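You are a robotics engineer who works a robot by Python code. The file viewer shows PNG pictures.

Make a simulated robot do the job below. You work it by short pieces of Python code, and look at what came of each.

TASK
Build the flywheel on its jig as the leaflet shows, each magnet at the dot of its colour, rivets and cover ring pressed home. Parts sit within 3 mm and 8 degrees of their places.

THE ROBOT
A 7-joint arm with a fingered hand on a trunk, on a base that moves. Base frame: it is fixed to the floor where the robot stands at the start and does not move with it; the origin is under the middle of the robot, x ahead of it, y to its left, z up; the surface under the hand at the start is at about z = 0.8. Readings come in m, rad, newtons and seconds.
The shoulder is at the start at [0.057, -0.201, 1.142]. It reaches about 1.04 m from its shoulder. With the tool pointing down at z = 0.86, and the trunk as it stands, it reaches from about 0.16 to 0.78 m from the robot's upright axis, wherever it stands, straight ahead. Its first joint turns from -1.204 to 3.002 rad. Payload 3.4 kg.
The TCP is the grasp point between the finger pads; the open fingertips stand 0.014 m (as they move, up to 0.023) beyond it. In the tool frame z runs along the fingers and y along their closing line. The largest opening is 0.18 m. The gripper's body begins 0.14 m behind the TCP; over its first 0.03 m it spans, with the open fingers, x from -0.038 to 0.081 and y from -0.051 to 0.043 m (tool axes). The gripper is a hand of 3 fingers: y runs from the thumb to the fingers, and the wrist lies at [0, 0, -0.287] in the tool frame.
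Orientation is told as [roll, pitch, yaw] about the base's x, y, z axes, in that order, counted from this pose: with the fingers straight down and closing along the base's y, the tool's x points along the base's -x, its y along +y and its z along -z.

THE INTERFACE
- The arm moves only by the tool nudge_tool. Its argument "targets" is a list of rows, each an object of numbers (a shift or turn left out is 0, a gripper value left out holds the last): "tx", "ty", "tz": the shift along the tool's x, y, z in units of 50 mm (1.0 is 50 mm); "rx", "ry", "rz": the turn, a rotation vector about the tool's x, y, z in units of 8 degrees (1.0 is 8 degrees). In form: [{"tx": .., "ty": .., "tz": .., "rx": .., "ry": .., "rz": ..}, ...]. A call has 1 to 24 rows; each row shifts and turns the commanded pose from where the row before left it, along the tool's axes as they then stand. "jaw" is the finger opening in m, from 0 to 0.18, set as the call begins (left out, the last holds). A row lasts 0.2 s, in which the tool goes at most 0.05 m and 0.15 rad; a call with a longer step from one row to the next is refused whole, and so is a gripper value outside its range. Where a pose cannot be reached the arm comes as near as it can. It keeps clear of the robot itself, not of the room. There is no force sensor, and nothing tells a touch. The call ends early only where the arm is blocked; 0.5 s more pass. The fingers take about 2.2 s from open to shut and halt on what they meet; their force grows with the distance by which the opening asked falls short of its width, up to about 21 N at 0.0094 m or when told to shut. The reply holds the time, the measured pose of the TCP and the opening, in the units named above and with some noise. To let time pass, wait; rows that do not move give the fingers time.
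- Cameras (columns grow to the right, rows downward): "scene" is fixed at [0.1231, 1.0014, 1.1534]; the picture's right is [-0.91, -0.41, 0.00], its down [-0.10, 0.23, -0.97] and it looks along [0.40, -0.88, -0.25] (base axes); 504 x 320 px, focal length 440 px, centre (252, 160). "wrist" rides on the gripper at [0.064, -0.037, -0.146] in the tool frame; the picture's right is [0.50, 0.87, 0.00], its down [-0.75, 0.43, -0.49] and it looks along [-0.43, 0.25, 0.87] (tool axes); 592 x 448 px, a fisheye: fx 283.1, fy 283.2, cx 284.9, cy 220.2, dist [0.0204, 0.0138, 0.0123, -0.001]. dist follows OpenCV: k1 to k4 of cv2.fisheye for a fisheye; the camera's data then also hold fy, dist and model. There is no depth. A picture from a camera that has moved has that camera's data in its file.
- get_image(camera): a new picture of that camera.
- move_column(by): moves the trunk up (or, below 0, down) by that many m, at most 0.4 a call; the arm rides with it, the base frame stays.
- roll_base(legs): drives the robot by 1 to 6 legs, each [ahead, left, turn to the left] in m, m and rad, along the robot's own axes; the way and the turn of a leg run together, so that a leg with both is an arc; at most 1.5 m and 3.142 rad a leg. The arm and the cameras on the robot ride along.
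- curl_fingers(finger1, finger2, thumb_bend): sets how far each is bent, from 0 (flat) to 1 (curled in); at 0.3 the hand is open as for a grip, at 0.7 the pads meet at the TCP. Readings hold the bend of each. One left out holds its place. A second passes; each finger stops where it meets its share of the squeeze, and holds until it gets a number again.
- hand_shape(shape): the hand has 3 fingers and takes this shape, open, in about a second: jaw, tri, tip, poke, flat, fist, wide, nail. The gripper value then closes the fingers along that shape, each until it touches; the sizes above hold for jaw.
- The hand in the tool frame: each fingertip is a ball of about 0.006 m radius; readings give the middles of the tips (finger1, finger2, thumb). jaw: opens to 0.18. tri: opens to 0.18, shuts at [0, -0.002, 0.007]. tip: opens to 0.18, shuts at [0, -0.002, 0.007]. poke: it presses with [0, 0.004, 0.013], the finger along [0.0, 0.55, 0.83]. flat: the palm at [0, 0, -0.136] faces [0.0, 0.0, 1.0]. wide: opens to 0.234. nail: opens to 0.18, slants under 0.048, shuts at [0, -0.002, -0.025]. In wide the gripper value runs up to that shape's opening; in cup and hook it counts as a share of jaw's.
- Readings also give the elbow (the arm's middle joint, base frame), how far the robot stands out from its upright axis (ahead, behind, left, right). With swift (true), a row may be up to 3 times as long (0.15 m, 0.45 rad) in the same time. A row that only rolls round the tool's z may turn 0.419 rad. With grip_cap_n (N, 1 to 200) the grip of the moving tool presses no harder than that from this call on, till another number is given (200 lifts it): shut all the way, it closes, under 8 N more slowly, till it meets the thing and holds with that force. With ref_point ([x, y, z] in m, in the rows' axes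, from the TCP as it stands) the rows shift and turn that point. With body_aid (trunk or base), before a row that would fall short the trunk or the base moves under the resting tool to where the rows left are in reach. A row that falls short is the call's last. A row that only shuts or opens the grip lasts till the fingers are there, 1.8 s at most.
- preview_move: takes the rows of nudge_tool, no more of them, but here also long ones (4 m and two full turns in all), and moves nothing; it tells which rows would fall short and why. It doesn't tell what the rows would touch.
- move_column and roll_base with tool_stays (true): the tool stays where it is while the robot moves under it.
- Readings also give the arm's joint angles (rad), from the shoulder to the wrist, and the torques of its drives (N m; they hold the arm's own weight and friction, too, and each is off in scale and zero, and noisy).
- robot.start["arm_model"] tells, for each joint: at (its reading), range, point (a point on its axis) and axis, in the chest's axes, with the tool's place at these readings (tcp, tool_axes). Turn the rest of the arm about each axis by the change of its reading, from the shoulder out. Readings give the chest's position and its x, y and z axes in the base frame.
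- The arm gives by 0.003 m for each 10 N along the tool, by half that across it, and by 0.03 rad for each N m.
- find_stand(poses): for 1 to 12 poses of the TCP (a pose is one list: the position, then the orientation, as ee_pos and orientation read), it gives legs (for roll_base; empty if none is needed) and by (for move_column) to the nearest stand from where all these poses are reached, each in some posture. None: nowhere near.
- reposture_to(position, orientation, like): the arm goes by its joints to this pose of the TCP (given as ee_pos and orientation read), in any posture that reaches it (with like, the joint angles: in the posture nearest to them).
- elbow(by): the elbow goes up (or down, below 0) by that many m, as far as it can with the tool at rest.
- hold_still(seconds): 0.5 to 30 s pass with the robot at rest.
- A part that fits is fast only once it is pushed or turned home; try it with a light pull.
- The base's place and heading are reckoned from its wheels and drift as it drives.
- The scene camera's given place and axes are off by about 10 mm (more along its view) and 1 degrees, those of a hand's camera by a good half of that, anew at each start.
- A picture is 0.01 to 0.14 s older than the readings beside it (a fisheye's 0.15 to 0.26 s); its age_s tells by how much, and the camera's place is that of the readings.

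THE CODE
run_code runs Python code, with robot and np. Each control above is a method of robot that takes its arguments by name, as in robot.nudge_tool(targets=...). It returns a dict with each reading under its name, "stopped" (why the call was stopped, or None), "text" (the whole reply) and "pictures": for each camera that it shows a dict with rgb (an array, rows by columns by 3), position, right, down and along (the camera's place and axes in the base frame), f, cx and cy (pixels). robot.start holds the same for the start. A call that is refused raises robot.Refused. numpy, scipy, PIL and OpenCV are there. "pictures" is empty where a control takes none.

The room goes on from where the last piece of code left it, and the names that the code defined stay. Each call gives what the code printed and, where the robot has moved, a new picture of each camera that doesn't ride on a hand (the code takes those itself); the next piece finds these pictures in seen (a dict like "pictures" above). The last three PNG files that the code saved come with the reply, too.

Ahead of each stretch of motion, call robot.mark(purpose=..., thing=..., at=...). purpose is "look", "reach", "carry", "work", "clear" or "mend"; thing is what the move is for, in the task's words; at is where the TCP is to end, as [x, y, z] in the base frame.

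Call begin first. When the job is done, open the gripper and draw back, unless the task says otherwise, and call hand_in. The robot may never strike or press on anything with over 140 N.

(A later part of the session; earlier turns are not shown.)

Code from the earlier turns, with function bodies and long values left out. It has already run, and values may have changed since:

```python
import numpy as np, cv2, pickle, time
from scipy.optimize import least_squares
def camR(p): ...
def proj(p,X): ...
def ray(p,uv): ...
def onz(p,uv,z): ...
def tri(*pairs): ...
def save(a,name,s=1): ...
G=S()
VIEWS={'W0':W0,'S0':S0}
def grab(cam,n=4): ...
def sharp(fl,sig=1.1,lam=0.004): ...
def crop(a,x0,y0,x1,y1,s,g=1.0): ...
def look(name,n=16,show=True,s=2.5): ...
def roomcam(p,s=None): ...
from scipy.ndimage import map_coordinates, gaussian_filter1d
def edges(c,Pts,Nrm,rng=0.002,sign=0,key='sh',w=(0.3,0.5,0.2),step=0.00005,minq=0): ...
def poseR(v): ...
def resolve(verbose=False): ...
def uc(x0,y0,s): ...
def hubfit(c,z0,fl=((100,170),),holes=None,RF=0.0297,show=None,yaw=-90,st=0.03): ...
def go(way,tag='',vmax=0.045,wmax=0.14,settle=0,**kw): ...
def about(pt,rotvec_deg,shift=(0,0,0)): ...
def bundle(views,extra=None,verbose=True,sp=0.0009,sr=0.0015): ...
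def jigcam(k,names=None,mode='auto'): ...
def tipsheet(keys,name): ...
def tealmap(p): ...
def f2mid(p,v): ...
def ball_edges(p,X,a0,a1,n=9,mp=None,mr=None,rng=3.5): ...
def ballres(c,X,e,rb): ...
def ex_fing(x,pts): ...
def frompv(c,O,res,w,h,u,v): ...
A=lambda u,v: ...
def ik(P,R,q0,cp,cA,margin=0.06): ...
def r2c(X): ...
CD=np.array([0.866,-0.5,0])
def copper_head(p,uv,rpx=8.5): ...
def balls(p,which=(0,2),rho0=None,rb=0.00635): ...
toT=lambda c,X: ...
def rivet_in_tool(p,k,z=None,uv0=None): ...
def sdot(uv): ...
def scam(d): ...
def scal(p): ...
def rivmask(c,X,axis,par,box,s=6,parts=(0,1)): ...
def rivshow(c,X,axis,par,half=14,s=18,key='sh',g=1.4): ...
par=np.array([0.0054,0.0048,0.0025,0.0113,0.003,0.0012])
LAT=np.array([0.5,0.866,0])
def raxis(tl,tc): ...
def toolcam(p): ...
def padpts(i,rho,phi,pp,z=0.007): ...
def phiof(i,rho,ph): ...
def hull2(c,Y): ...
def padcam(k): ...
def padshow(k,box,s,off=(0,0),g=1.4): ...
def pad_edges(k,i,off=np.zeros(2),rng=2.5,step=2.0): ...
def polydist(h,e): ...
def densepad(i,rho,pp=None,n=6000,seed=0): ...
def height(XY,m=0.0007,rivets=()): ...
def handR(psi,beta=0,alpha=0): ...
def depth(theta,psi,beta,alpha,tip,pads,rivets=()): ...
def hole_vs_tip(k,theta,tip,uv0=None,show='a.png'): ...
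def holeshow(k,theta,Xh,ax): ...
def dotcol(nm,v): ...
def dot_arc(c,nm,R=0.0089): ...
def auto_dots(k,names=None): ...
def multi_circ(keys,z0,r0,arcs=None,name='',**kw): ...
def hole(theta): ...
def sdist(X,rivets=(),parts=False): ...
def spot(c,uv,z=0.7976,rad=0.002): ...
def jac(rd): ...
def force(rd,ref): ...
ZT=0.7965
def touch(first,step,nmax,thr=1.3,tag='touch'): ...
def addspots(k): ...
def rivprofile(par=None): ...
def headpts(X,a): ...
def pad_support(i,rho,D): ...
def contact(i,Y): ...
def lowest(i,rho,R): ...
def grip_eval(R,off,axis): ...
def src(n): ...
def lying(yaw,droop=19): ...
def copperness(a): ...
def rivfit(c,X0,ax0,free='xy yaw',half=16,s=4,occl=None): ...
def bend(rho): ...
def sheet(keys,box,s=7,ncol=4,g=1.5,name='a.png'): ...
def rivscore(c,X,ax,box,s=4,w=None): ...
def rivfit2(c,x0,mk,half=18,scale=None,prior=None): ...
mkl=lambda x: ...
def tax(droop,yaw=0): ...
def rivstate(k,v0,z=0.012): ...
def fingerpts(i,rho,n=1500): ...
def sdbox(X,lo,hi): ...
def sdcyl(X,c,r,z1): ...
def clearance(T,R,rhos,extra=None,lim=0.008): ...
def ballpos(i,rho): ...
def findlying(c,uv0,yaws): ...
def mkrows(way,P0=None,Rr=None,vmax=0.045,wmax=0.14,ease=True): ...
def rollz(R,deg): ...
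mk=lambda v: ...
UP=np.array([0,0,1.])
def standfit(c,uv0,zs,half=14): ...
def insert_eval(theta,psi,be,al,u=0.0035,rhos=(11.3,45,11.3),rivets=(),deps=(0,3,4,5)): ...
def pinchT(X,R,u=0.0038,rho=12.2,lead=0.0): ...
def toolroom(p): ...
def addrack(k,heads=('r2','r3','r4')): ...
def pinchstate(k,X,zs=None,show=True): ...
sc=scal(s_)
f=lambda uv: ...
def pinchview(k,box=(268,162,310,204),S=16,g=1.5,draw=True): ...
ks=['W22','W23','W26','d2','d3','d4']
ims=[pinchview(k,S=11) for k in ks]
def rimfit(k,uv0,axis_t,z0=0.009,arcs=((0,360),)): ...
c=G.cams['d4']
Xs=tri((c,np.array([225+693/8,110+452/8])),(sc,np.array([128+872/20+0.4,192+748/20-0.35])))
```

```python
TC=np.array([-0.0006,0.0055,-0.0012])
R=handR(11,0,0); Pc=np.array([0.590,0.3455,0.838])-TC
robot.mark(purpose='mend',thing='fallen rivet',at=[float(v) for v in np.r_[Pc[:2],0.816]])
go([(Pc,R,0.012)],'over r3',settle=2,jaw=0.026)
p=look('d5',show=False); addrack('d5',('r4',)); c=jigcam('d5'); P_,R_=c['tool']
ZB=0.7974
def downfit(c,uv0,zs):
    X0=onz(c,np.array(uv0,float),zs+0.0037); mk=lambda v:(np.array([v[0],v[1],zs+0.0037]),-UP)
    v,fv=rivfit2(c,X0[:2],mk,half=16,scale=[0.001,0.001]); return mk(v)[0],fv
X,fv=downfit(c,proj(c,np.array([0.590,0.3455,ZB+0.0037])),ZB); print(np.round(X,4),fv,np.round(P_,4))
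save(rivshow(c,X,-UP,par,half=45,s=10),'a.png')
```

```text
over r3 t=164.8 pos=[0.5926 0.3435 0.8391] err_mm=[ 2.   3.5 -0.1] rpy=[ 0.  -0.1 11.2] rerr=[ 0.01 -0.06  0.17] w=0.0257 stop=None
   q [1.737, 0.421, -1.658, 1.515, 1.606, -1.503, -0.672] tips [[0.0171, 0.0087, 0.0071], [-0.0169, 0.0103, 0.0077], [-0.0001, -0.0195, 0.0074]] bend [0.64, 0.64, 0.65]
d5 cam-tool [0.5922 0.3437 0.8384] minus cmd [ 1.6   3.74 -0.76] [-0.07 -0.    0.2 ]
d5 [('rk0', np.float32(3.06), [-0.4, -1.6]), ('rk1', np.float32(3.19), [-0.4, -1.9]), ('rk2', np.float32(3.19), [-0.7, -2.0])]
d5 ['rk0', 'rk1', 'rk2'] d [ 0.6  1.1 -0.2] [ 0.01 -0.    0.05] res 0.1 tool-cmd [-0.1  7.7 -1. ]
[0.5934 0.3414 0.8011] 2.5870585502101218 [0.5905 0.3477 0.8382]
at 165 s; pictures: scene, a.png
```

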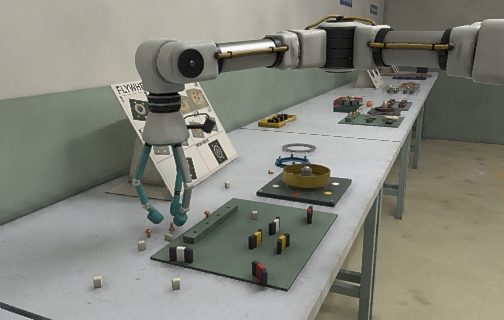

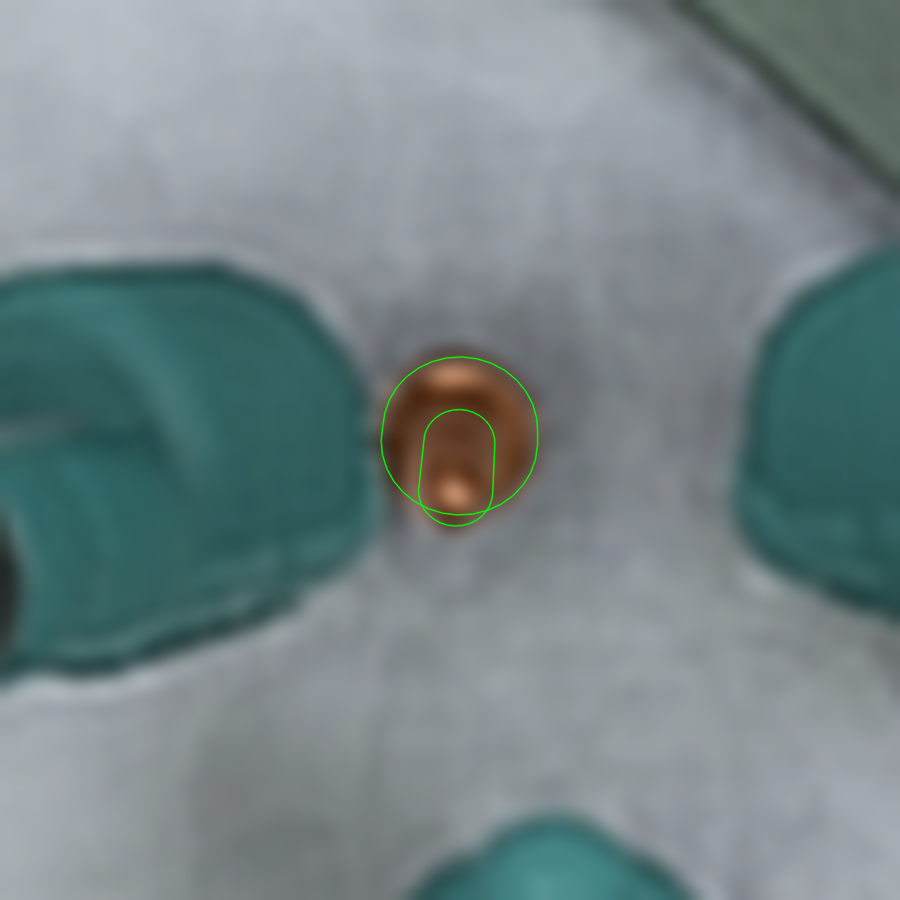

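```python
Pxy=G.P[:2]+(X-P_)[:2]
r=go([(np.r_[Pxy,0.834],None,0.008),(np.r_[Pxy,0.8195],None,0.006)],'down',settle=1); ref=r
for i in range(6):
    r=go([(G.P+[0,0,-0.0012],None)],'touch',settle=1); f=force(r,ref); print('  F',f,round(G.P[2],4))
    if f[2]>1.6: break
p=look('d6',show=False); addrack('d6',('r4',)); c=jigcam('d6'); P_,R_=c['tool']
X,fv=downfit(c,proj(c,X),ZB); print(np.round(X,4),fv,np.round(P_,4))
save(rivshow(c,X,-UP,par,half=45,s=10),'a.png')
s_=grab('scene',48); s_['sh']=sharp(s_['fl'],0.6,0.01); sc=scal(s_); save(crop(sc['sh'],140,205,204,249,20,1.3),'b.png')
```

```text
down t=166.2 pos=[0.5953 0.3369 0.8189] err_mm=[ 1.8  3.2 -0.6] rpy=[ 0.   0.  11.2] rerr=[ 0.   -0.    0.17] w=0.0257 stop=None
   q [1.719, 0.426, -1.688, 1.506, 1.593, -1.466, -0.688] tips [[0.0171, 0.0087, 0.0071], [-0.0169, 0.0103, 0.0077], [-0.0001, -0.0195, 0.0074]] bend [0.64, 0.64, 0.65]
touch t=166.9 pos=[0.5955 0.3358 0.8189] err_mm=[2.  2.1 0.6] rpy=[ 0.  -0.1 11.2] rerr=[ 0.01 -0.06  0.17] w=0.0257 stop=None
   q [1.717, 0.428, -1.688, 1.508, 1.592, -1.464, -0.686] tips [[0.0171, 0.0087, 0.0071], [-0.0169, 0.0103, 0.0077], [-0.0001, -0.0195, 0.0074]] bend [0.64, 0.64, 0.65]
  F [-0.1 -0.   0.2] 0.8183
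touch t=167.5 pos=[0.597  0.3359 0.8174] err_mm=[3.5 2.2 0.3] rpy=[ 0.  -0.1 11.2] rerr=[ 0.01 -0.06  0.17] w=0.0257 stop=None
   q [1.714, 0.426, -1.688, 1.504, 1.59, -1.463, -0.688] tips [[0.0171, 0.0087, 0.0071], [-0.0169, 0.0103, 0.0077], [-0.0001, -0.0195, 0.0074]] bend [0.64, 0.64, 0.65]
  F [-0.2 -0.2  0.2] 0.8171
touch t=167.9 pos=[0.5969 0.3357 0.8171] err_mm=[3.4 2.  1.2] rpy=[ 0.  -0.1 11.2] rerr=[ 0.01 -0.06  0.17] w=0.0257 stop=None
   q [1.714, 0.426, -1.689, 1.504, 1.59, -1.463, -0.688] tips [[0.0171, 0.0087, 0.0071], [-0.0169, 0.0103, 0.0077], [-0.0001, -0.0195, 0.0074]] bend [0.64, 0.64, 0.65]
  F [-0.  -0.1  0.4] 0.8159
touch t=168.7 pos=[0.5956 0.3351 0.8151] err_mm=[2.1 1.4 0.4] rpy=[ 0.  -0.1 11.2] rerr=[ 0.01 -0.06  0.17] w=0.0257 stop=None
   q [1.712, 0.426, -1.689, 1.504, 1.588, -1.461, -0.688] tips [[0.0171, 0.0087, 0.0071], [-0.0169, 0.0103, 0.0077], [-0.0001, -0.0195, 0.0074]] bend [0.64, 0.64, 0.65]
  F [-0.1 -0.1  0.5] 0.8147
touch t=169.3 pos=[0.5952 0.337  0.8138] err_mm=[1.7 3.3 0.3] rpy=[ 0.  -0.1 11.2] rerr=[ 0.01 -0.06  0.17] w=0.0258 stop=None
   q [1.71, 0.426, -1.689, 1.504, 1.587, -1.459, -0.688] tips [[0.0171, 0.0087, 0.0071], [-0.0169, 0.0103, 0.0077], [-0.0001, -0.0195, 0.0074]] bend [0.64, 0.64, 0.65]
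  F [0.6 0.4 1.5] 0.8135
touch t=169.8 pos=[0.5952 0.3371 0.8137] err_mm=[1.7 3.4 1.4] rpy=[ 0.   0.  11.2] rerr=[ 0.   -0.    0.17] w=0.0264 stop=None
   q [1.71, 0.424, -1.689, 1.503, 1.587, -1.459, -0.689] tips [[0.0171, 0.0087, 0.0071], [-0.0169, 0.0103, 0.0077], [-0.0001, -0.0195, 0.0074]] bend [0.64, 0.64, 0.64]
  F [-0.2 -0.   2.2] 0.8123
d6 cam-tool [0.5953 0.337  0.8131] minus cmd [1.76 3.29 0.82] [ 0.06 -0.07  0.09]
d6 [('rk0', np.float32(3.14), [-0.9, 0.6]), ('rk1', np.float32(3.21), [-0.4, 0.4]), ('rk2', np.float32(3.2), [-0.5, 0.4]), ('r4', np.float64(4.2), [-0.4, 0.4])]
d6 ['rk0', 'rk1', 'rk2', 'r4h'] d [-0.4  0.1 -0. ] [0.   0.02 0.05] res 0.32 tool-cmd [-0.9  6.2  0.8]
[0.5936 0.3411 0.8011] 4.719023512153807 [0.5926 0.3399 0.8131]
at 170 s; pictures: scene, a.png, b.png
```

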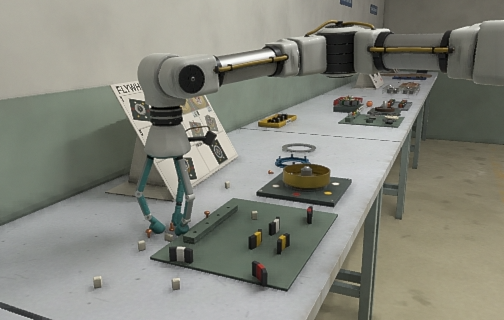

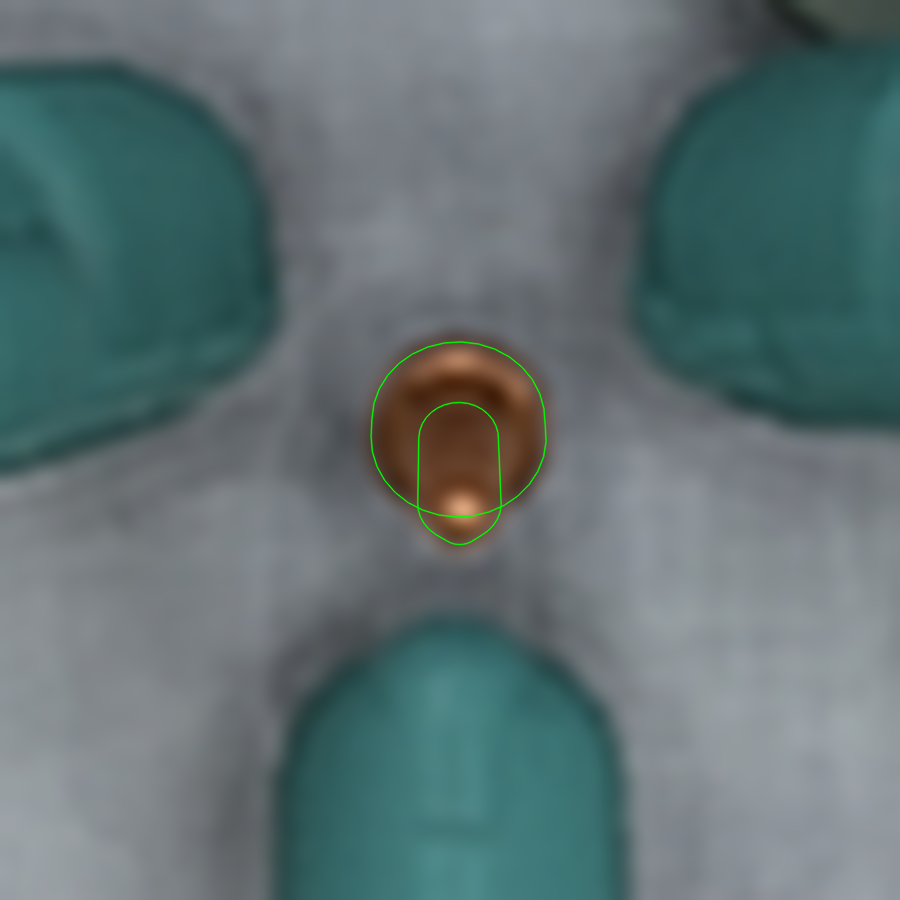

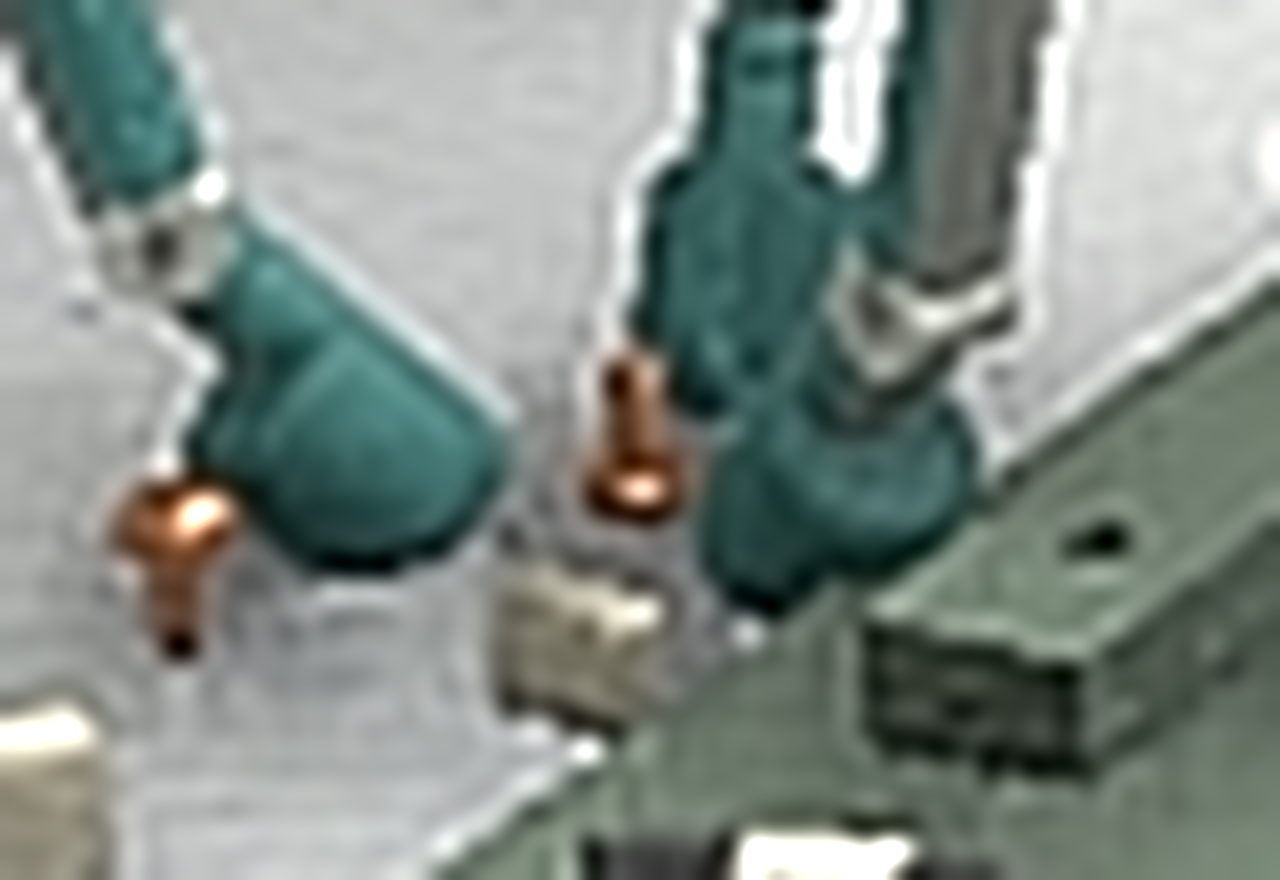

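```python
go([(G.P+[0.0010,0.0012,0.0019],None)],'centre',settle=1)
r=go([(G.P,None)]*1,'grip',settle=3,jaw=0.003,grip_cap_n=8)
p=look('d7',show=False)
r=go([(G.P+[0,0,0.008],None,0.004)],'lift',settle=2)
p=look('d8',show=False)
sheet(['d6','d7','d8'],(258,160,318,220),8,3,1.6)
```

```text
centre t=170.4 pos=[0.5968 0.3381 0.8149] err_mm=[2.3 3.2 0.7] rpy=[ 0.   0.  11.2] rerr=[ 0.   -0.    0.17] w=0.0265 stop=None
   q [1.71, 0.421, -1.689, 1.496, 1.588, -1.461, -0.689] tips [[0.0166, 0.01, 0.0072], [-0.0169, 0.0103, 0.0077], [-0.0005, -0.0197, 0.0075]] bend [0.64, 0.64, 0.64]
grip t=172.3 pos=[0.597  0.337  0.8159] err_mm=[2.5 2.1 1.7] rpy=[ 0.  -0.1 11.2] rerr=[ 0.01 -0.06  0.17] w=0.0056 stop=None
   q [1.71, 0.421, -1.688, 1.496, 1.588, -1.463, -0.691] tips [[0.0058, 0.0028, 0.0065], [-0.0061, 0.0039, 0.006], [0.0002, -0.0065, 0.0055]] bend [0.7, 0.7, 0.69]
d7 cam-tool [0.5958 0.339  0.8157] minus cmd [1.28 4.08 1.46] [ 0.06 -0.11  0.19]
lift t=173.5 pos=[0.5985 0.337  0.8221] err_mm=[ 4.   2.1 -0.1] rpy=[ 0.  -0.1 11.2] rerr=[ 0.01 -0.06  0.17] w=0.0034 stop=None
   q [1.719, 0.422, -1.681, 1.499, 1.593, -1.471, -0.689] tips [[0.004, 0.0045, 0.0071], [-0.0061, 0.0039, 0.006], [0.0001, -0.0043, 0.0064]] bend [0.7, 0.7, 0.72]
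d8 cam-tool [0.5963 0.3375 0.8211] minus cmd [ 1.75  2.66 -1.06] [ 0.11 -0.05  0.15]
at 173 s; pictures: scene, a.png
```

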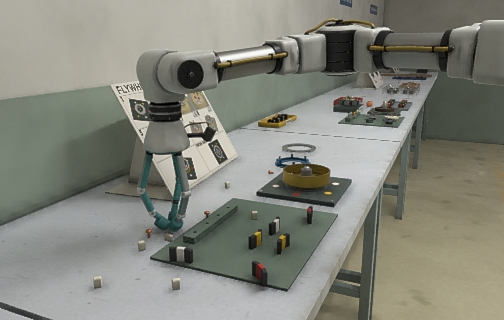

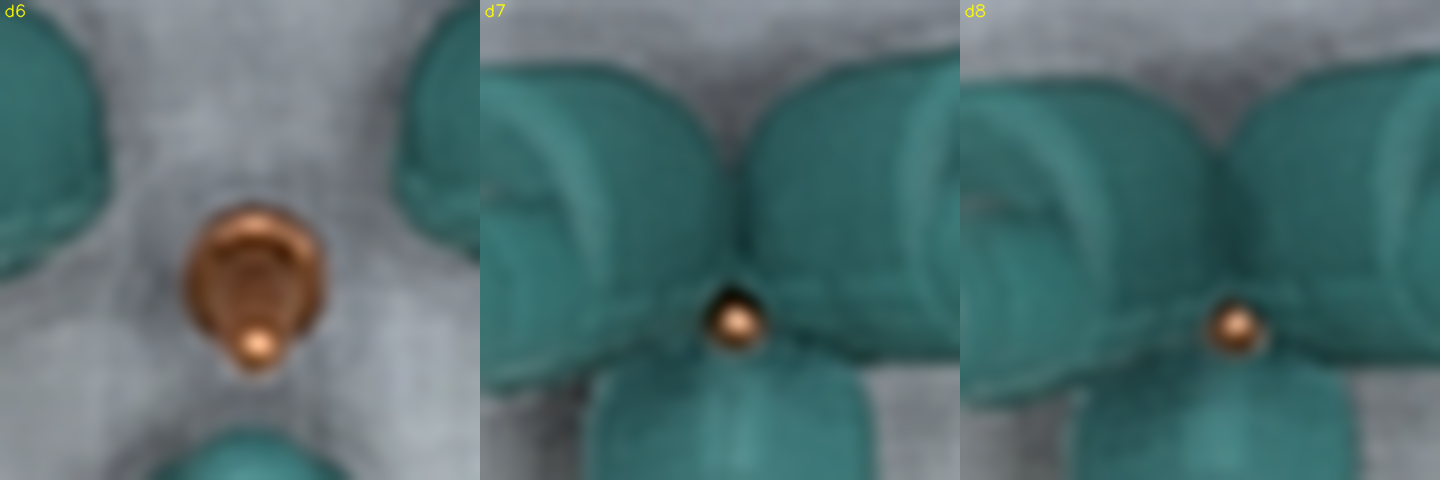

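```python
i0=[i for i,l in enumerate(G.log) if l[0]=='down'][-1]; ref=G.log[i0][3]
for tag,P,R,rd in G.log[i0:]: print(tag,round(P[2],4),rd['ee_pos'][2],force(rd,ref),rd['joint torques'],rd['gripper_width'],rd['bend'])
for k in('d7','d8'):
    addrack(k,('r4',)); c=jigcam(k); print(np.round(c['tool'][0],4))
s_=grab('scene',48); s_['sh']=sharp(s_['fl'],0.6,0.01); sc=scal(s_); save(crop(sc['sh'],140,205,204,249,20,1.3),'b.png')
print(G.last['text'])
```

```text
down 0.8195 0.8189 [-0. -0. -0.] [17.15, -1.1, 13.2, 0.54, -0.73, 0.18, 0.19] 0.0257 [0.64, 0.64, 0.65]
touch 0.8183 0.8189 [-0.1 -0.   0.2] [17.1, -1.31, 13.04, 0.28, -0.74, 0.17, 0.17] 0.0257 [0.64, 0.64, 0.65]
touch 0.8171 0.8174 [-0.2 -0.2  0.2] [17.21, -1.63, 12.95, 0.03, -0.73, 0.18, 0.13] 0.0257 [0.64, 0.64, 0.65]
touch 0.8159 0.8171 [-0.  -0.1  0.4] [16.94, -1.3, 13.08, 0.45, -0.73, 0.17, 0.21] 0.0257 [0.64, 0.64, 0.65]
touch 0.8147 0.8151 [-0.1 -0.1  0.5] [16.85, -1.47, 13.14, 0.18, -0.72, 0.16, 0.18] 0.0257 [0.64, 0.64, 0.65]
touch 0.8135 0.8138 [0.6 0.4 1.5] [16.14, -1.15, 12.27, -0.02, -0.45, -0.03, 0.16] 0.0258 [0.64, 0.64, 0.65]
touch 0.8123 0.8137 [-0.2 -0.   2.2] [15.99, -1.63, 12.17, -0.33, -0.59, 0.14, 0.14] 0.0264 [0.64, 0.64, 0.64]
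centre 0.8142 0.8149 [ 0.1 -0.4  0.8] [16.83, -1.69, 12.78, -0.15, -0.53, 0.24, 0.2] 0.0265 [0.64, 0.64, 0.64]
grip 0.8142 0.8159 [-0.8 -0.2  4.5] [15.02, -1.72, 11.07, -0.24, -0.58, 0.29, 0.12] 0.0056 [0.7, 0.7, 0.69]
lift 0.8222 0.8221 [ 0.8 -0.2 -1.2] [17.63, -1.81, 13.66, -0.09, -0.56, 0.01, 0.1] 0.0034 [0.7, 0.7, 0.72]
d7 [('rk0', np.float32(3.15), [0.5, 0.5]), ('rk1', np.float32(3.21), [0.8, 0.3]), ('rk2', np.float32(3.18), [0.7, 0.1]), ('r4', np.float64(4.5), [0.7, 0.6])]
d7 ['rk0', 'rk1', 'rk2', 'r4h'] d [ 0.1 -0.4 -0.4] [-0.01  0.03 -0.01] res 0.27 tool-cmd [-0.9  6.6  1.1]
[0.5936 0.3415 0.8153]
d8 [('rk0', np.float32(3.12), [-0.8, 0.5]), ('rk1', np.float32(3.19), [-1.0, -0.0]), ('rk2', np.float32(3.23), [-1.5, -0.2]), ('r4', np.float64(5.2), [-0.8, 0.9])]
d8 ['rk0', 'rk1', 'rk2', 'r4h'] d [-0.5  0.5 -1. ] [-0.01  0.03 -0.01] res 0.25 tool-cmd [-1.   6.1 -2. ]
[0.5935 0.341  0.8202]
clock: 173.5
ee_pos: [0.5985, 0.337, 0.8221]
orientation: [0.0, -0.001, 0.195]
gripper_width: 0.0034
shape: jaw
bend: [0.7, 0.7, 0.72]
fingertips: [[0.004, 0.0045, 0.0071], [-0.0061, 0.0039, 0.006], [0.0001, -0.0043, 0.0064]]
joint angles: [1.719, 0.422, -1.681, 1.499, 1.593, -1.471, -0.689]
joint torques: [17.63, -1.81, 13.66, -0.09, -0.56, 0.01, 0.1]
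elbow: [0.3356, 0.0776, 1.1488]
joints allow a turn about the tool's z of: [3.665, -2.269]
trunk travel left (down, up): [-0.25, 0.292]
robot x, y, heading: [-0.0883, 0.4085, -0.0]
stands out: [0.733, 0.282, 0.271, 0.407]
chest position: [-0.0399, 0.4012, 1.1441]
chest axes: [[0.9918, 0.0013, -0.1281], [-0.0009, 1.0, 0.0031], [0.1281, -0.0029, 0.9918]]
at 173 s; pictures: b.png
```

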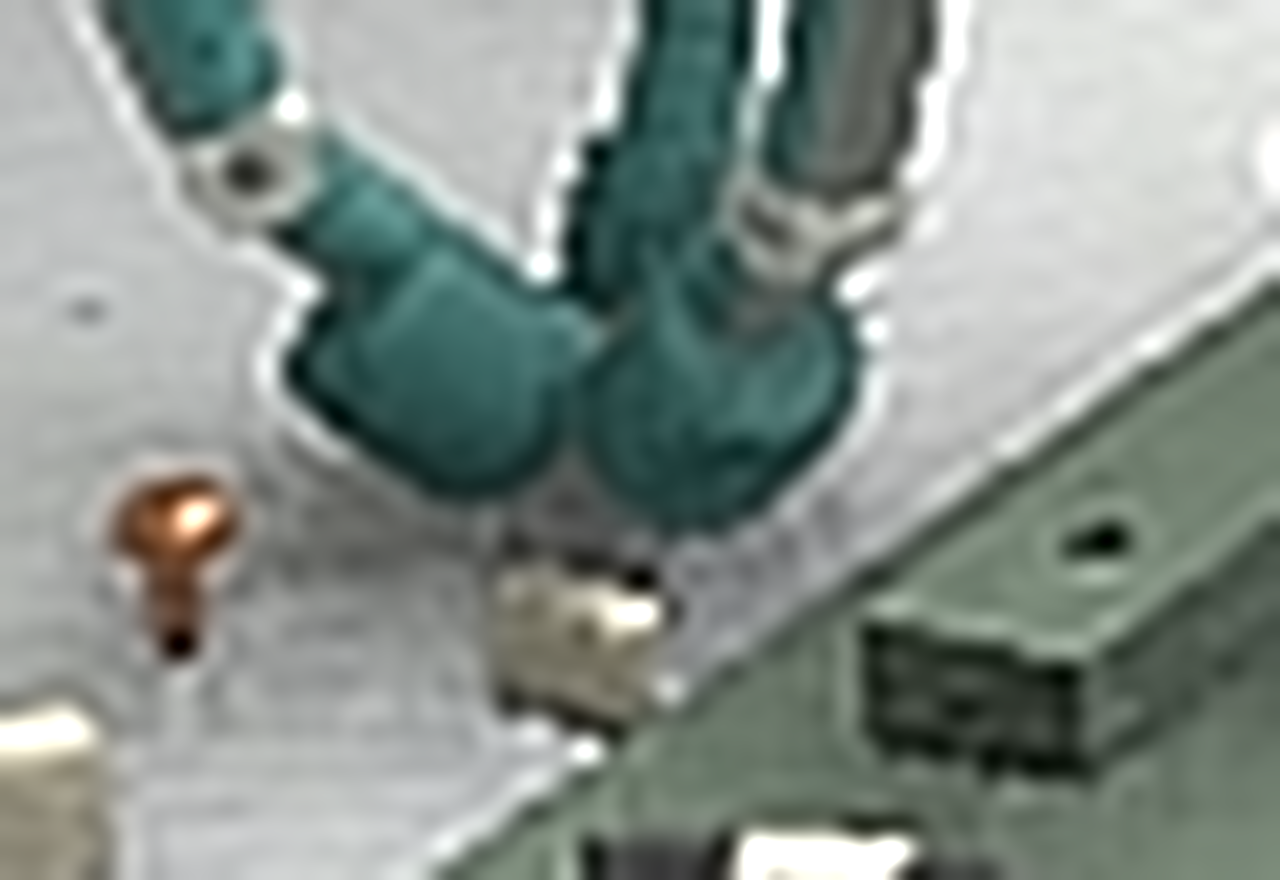

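```python
ZBALL=0.0108
R=handR(-30,0,0); Pc=np.array([0.5925,0.166,0.8215])-[-0.0008,0.0055,0]
robot.mark(purpose='mend',thing='fallen rivet: set it down at the edge of the mat',at=[float(v) for v in np.r_[Pc[:2],0.817]])
r=go([(G.P+[0.002,-0.02,0.002],None,0.02),(Pc+[0,0.015,0.001],R,0.035),(Pc,R,0.015)],'carry',settle=1); ref=r
for i in range(5):
    r=go([(G.P+[0,0,-0.0016 if i else -0.003],None)],'touch',settle=1); f=force(r,ref); print('  F',f,round(G.P[2],4))
    if f[2]>1.3: break
p=look('d9',show=False); print(p['read']['gripper_width'])
r=go([(G.P,None)],'open',settle=1,jaw=0.030)
p=look('d10',show=True); addrack('d10',()); c=jigcam('d10'); P_,R_=c['tool']
ZB=0.797
X,fv=downfit(c,proj(c,np.r_[P_[:2],ZB+0.0037]),ZB); print(np.round(X,4),fv,np.round(P_,4))
save(rivshow(c,X,-UP,par,half=45,s=10),'a.png')
```

```text
carry t=175.9 pos=[0.597  0.1627 0.8221] err_mm=[3.7 2.2 0.6] rpy=[ -0.1  -0.3 -29.9] rerr=[-0.27 -0.24  0.09] w=0.0034 stop=None
   q [1.723, 0.73, -1.693, 1.569, 1.58, -1.47, -0.208] tips [[0.004, 0.0045, 0.0071], [-0.0061, 0.0039, 0.006], [0.0001, -0.0043, 0.0064]] bend [0.7, 0.7, 0.72]
touch t=176.5 pos=[0.5969 0.1633 0.8199] err_mm=[3.6 2.8 1.4] rpy=[ -0.1  -0.3 -29.9] rerr=[-0.27 -0.24  0.09] w=0.0034 stop=None
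   q [1.717, 0.73, -1.693, 1.571, 1.576, -1.466, -0.208] tips [[0.004, 0.0045, 0.0071], [-0.0061, 0.0039, 0.006], [0.0001, -0.0043, 0.0064]] bend [0.7, 0.7, 0.72]
  F [-0.1 -0.2  0.2] 0.8185
touch t=177.2 pos=[0.5958 0.1631 0.8179] err_mm=[2.5 2.6 1. ] rpy=[ -0.1  -0.3 -29.9] rerr=[-0.27 -0.24  0.09] w=0.0035 stop=None
   q [1.716, 0.73, -1.693, 1.571, 1.574, -1.463, -0.206] tips [[0.004, 0.0045, 0.0071], [-0.0061, 0.0039, 0.006], [0.0001, -0.0043, 0.0064]] bend [0.7, 0.7, 0.72]
  F [0.1 0.1 0.6] 0.8169
touch t=178.0 pos=[0.5957 0.163  0.8176] err_mm=[2.4 2.5 2.3] rpy=[ -0.1  -0.3 -29.9] rerr=[-0.27 -0.24  0.09] w=0.0044 stop=None
   q [1.714, 0.73, -1.693, 1.571, 1.573, -1.463, -0.208] tips [[0.004, 0.0045, 0.0071], [-0.0061, 0.0039, 0.006], [0.0008, -0.0049, 0.0058]] bend [0.7, 0.7, 0.72]
  F [0.5 0.3 2.3] 0.8153
d9 cam-tool [0.5948 0.1631 0.8161] minus cmd [1.5  2.55 0.8 ] [-0.29 -0.3   0.03]
0.0044
open t=179.2 pos=[0.596  0.163  0.8153] err_mm=[2.7 2.5 0. ] rpy=[ -0.1  -0.3 -29.9] rerr=[-0.27 -0.24  0.09] w=0.0286 stop=None
   q [1.712, 0.73, -1.695, 1.571, 1.573, -1.463, -0.206] tips [[0.0181, 0.0116, 0.0072], [-0.0193, 0.0103, 0.008], [-0.0006, -0.0212, 0.006]] bend [0.63, 0.63, 0.64]
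d10 cam-tool [0.5953 0.1637 0.815 ] minus cmd [ 2.05  3.25 -0.28] [-0.24 -0.32  0.09]
d10 [('rk0', np.float32(2.95), [0.4, 0.8]), ('rk1', np.float32(3.06), [0.7, 0.7]), ('rk2', np.float32(3.16), [0.5, 0.8]), ('rk3', np.float32(3.23), [0.6, 0.7])]
d10 ['rk0', 'rk1', 'rk2', 'rk3', 'L6', 'L7', 'L10', 'Wf'] d [-0.4 -0.1 -0.5] [-0.01 -0.02 -0.  ] res 0.18 tool-cmd [-0.6  6.  -0.7]
[0.5943 0.1663 0.8007] 5.827775530955865 [0.5927 0.1665 0.8146]
at 179 s; pictures: scene, d10.png, a.png
```

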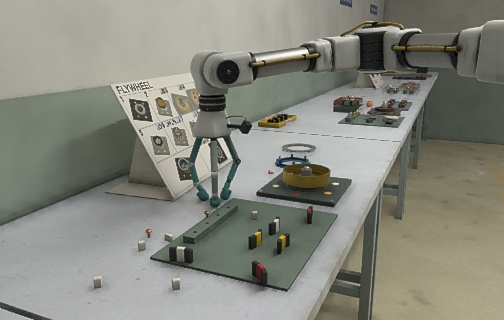

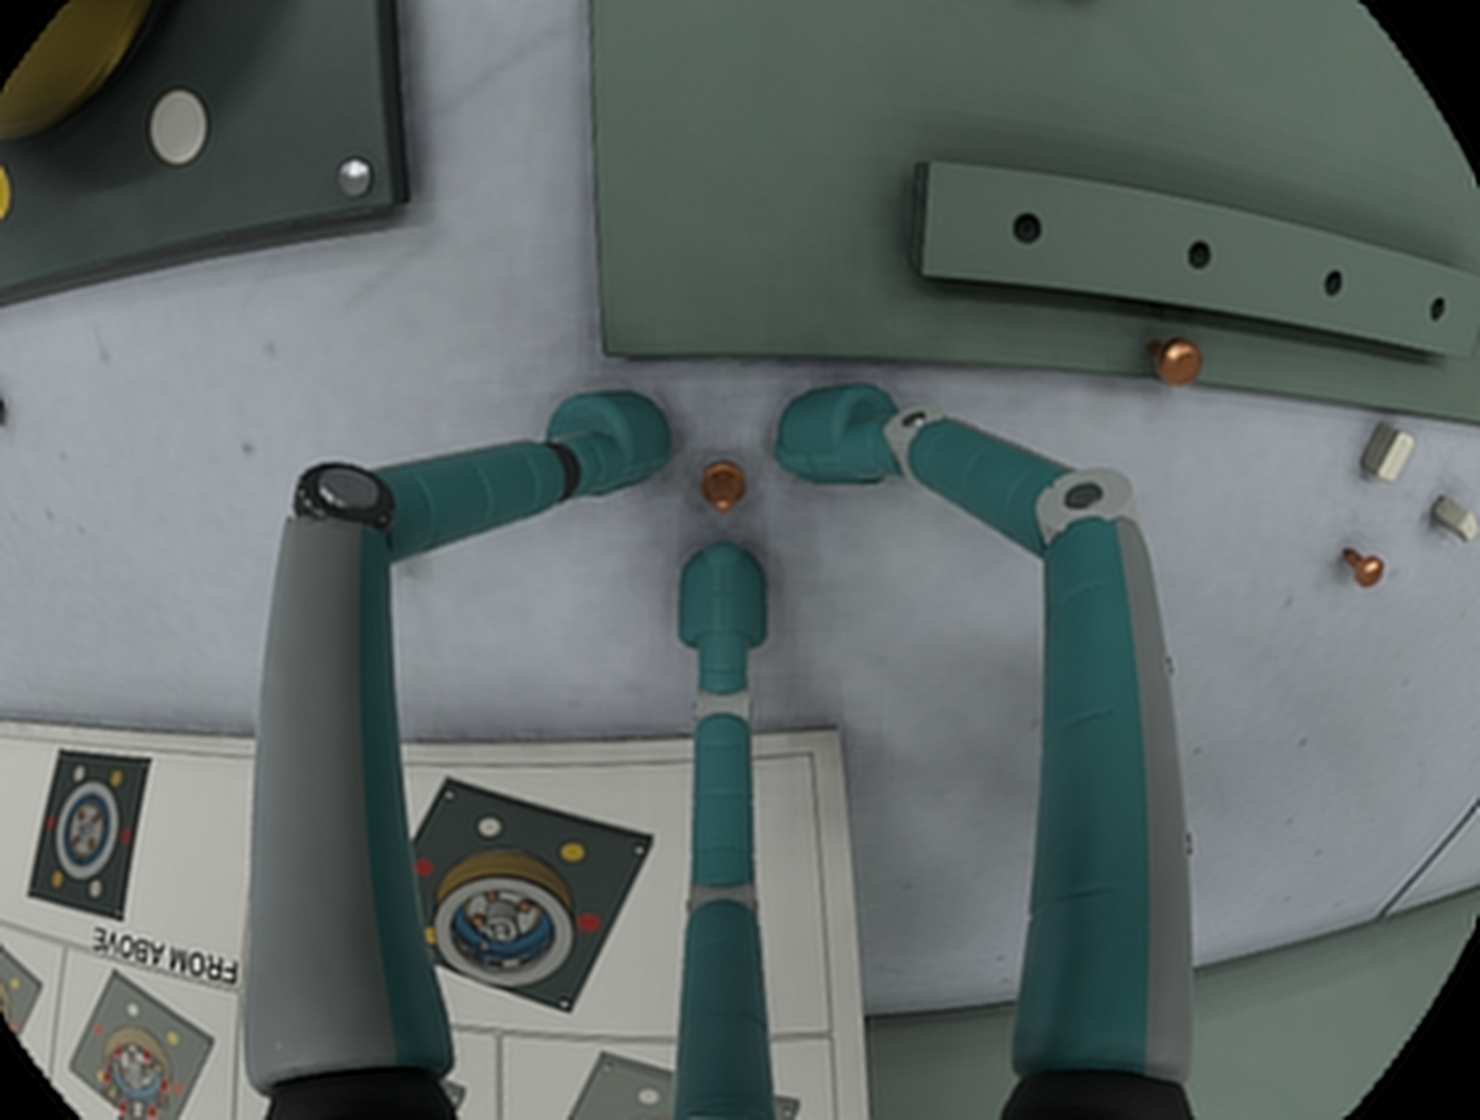

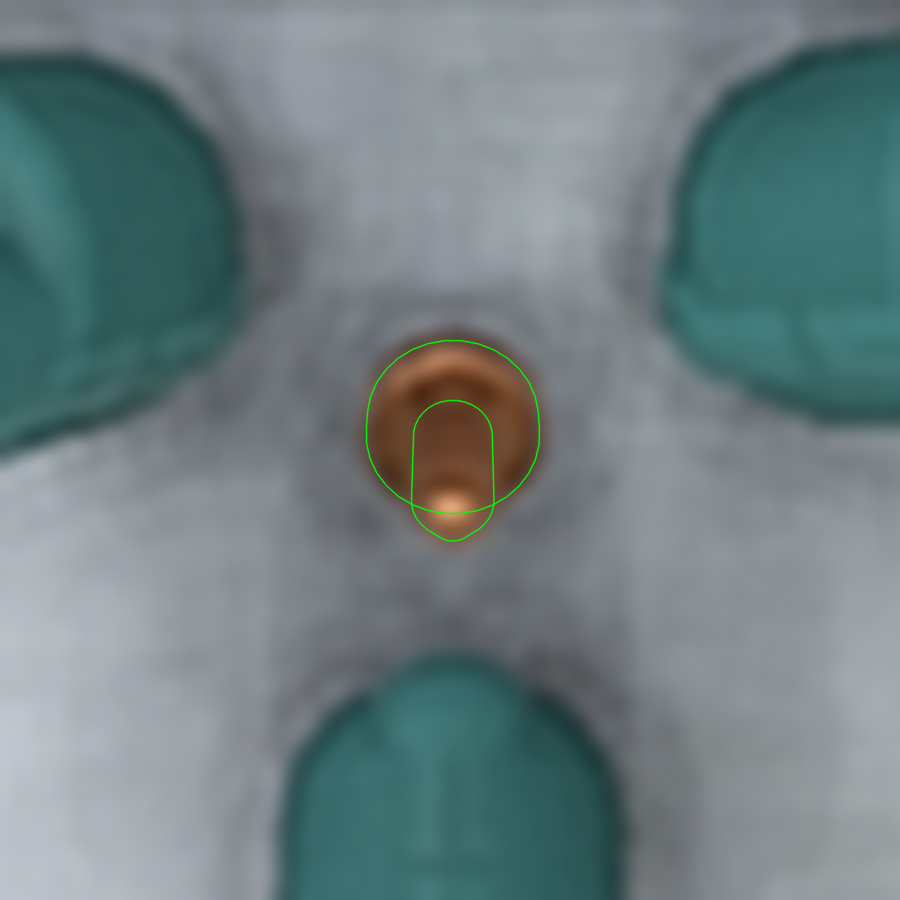

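```python
sheet(['W36','W37','W38','W39'],(263,165,313,235),7,4,1.5)
for k in('W36','W37','W38','W39'): print(k,np.round(VIEWS[k]['cmd'][0],4))
c=G.cams['d10']
ys=np.linspace(0.145,0.2,12); uv,ok,q,s=edges(c,np.c_[0*ys+0.5615,ys,0*ys+0.8002],np.tile([1.,0,0],(12,1)),rng=0.003,sign=1); print(np.round(0.5615+s,4))
```

```text
W36 [ 0.6048 -0.0254  0.819 ]
W37 [ 0.5758 -0.025   0.8187]
W38 [ 0.5598 -0.025   0.8222]
W39 [ 0.5538 -0.025   0.8292]
[0.5622 0.5622 0.5621 0.5622 0.5614 0.5618 0.562  0.5626 0.5632 0.5633
 0.5618 0.5628]
at 179 s; pictures: a.png
```

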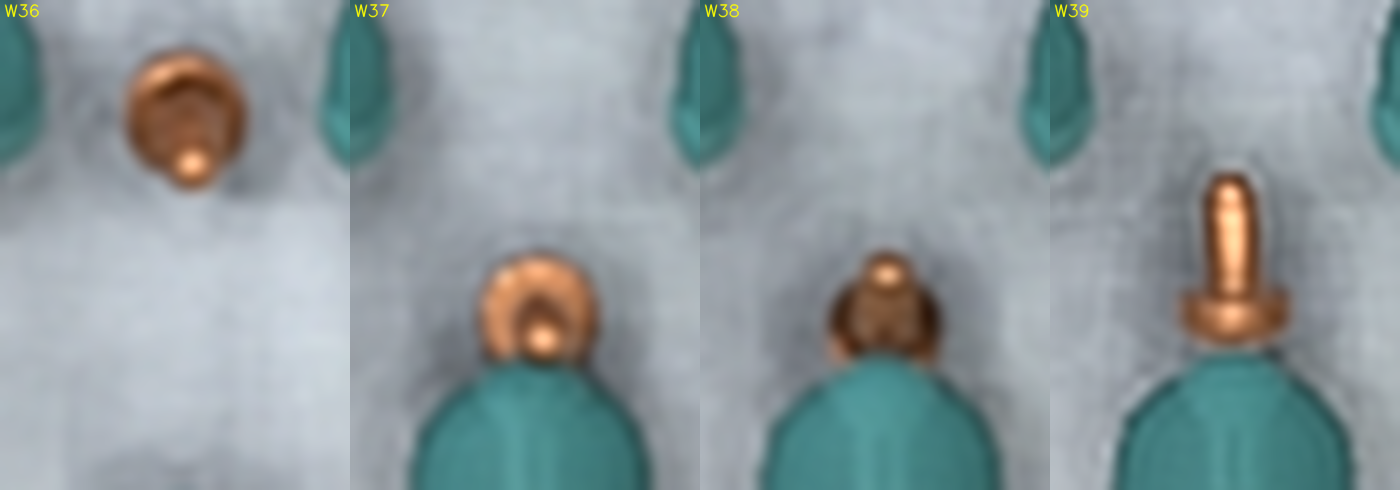

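```python
z1=0.8250; x0=G.P[0]; y1=G.P[1]-0.0002
robot.mark(purpose='mend',thing='fallen rivet: tip it onto its side',at=[float(x0-0.028),float(y1),0.829])
go([([x0-0.006,y1,z1],None,0.006),([x0-0.011,y1,z1],None,0.005),([x0-0.022,y1,z1],None,0.004),([x0-0.028,y1,z1+0.004],None,0.004)],'tip',settle=2)
p=look('d11',show=False); addrack('d11',()); c=jigcam('d11'); P_,R_=c['tool']; print(np.round(P_,4))
save(crop(p['sh'],243,140,333,240,10,1.5),'a.png')
```

```text
tip t=181.3 pos=[0.5674 0.164  0.8298] err_mm=[2.1 3.7 0.8] rpy=[ -0.1  -0.3 -29.9] rerr=[-0.27 -0.24  0.09] w=0.0286 stop=None
   q [1.73, 0.794, -1.681, 1.696, 1.573, -1.485, -0.147] tips [[0.0181, 0.0116, 0.0072], [-0.0193, 0.0103, 0.008], [-0.0006, -0.0212, 0.006]] bend [0.63, 0.63, 0.64]
d11 cam-tool [0.5691 0.1625 0.828 ] minus cmd [ 3.75  2.18 -1.03] [-0.25 -0.29  0.05]
d11 [('rk0', np.float32(2.89), [-1.2, 0.9]), ('rk1', np.float32(3.04), [-1.3, 0.9]), ('rk2', np.float32(3.15), [-1.9, 1.0]), ('rk3', np.float32(3.19), [-2.1, 1.0])]
d11 ['rk0', 'rk1', 'rk2', 'rk3', 'L6', 'L7', 'Yf', 'Wf'] d [-0.7  1.5 -0.1] [-0.05 -0.07  0.03] res 0.17 tool-cmd [ 0.8  6.5 -1.2]
[0.5661 0.1668 0.8278]
at 181 s; pictures: scene, a.png
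```

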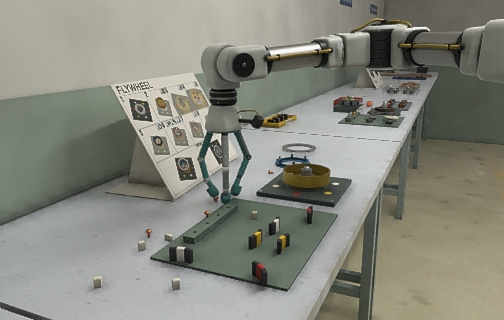

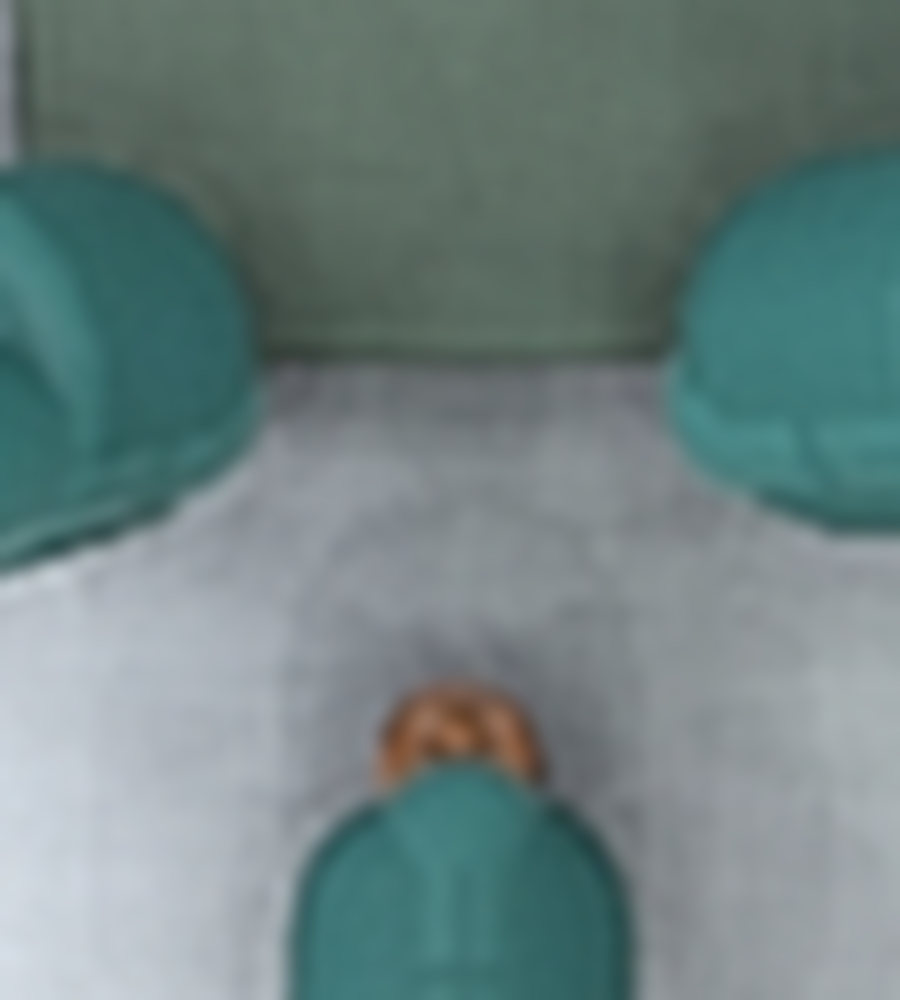

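```python
P0_=G.P.copy()
go([(P0_+[-0.005,0,-0.001],None,0.003),(P0_+[-0.012,0,-0.0035],None,0.003)],'tip',settle=2)
p=look('d12',show=False); addrack('d12',()); c=jigcam('d12'); P_,R_=c['tool']; print(np.round(P_,4))
save(crop(p['sh'],243,140,333,240,10,1.5),'a.png')
s_=grab('scene',32); s_['sh']=sharp(s_['fl'],0.6,0.01); save(crop(s_['sh'],195,175,255,215,18,1.2),'b.png')
```

```text
tip t=182.8 pos=[0.5556 0.1631 0.8253] err_mm=[ 2.3  2.8 -0.2] rpy=[ -0.1  -0.3 -29.9] rerr=[-0.27 -0.24  0.09] w=0.0286 stop=None
   q [1.742, 0.819, -1.705, 1.749, 1.573, -1.47, -0.119] tips [[0.0181, 0.0116, 0.0072], [-0.0193, 0.0103, 0.008], [-0.0006, -0.0212, 0.006]] bend [0.63, 0.63, 0.64]
d12 cam-tool [0.5555 0.1632 0.8237] minus cmd [ 2.21  2.93 -1.75] [-0.28 -0.27  0.07]
d12 [('rk0', np.float32(2.89), [-1.4, -0.5]), ('rk1', np.float32(3.03), [-1.3, -0.5]), ('rk2', np.float32(3.13), [-1.4, -0.5]), ('rk3', np.float32(3.19), [-1.1, -0.5])]
d12 ['rk0', 'rk1', 'rk2', 'rk3', 'L6', 'L7', 'Yf', 'Wf'] d [-0.1  0.4  1.1] [ 0.01 -0.06  0.01] res 0.21 tool-cmd [-0.2  6.2 -0.6]
[0.5531 0.1665 0.8249]
at 183 s; pictures: scene, a.png, b.png
```

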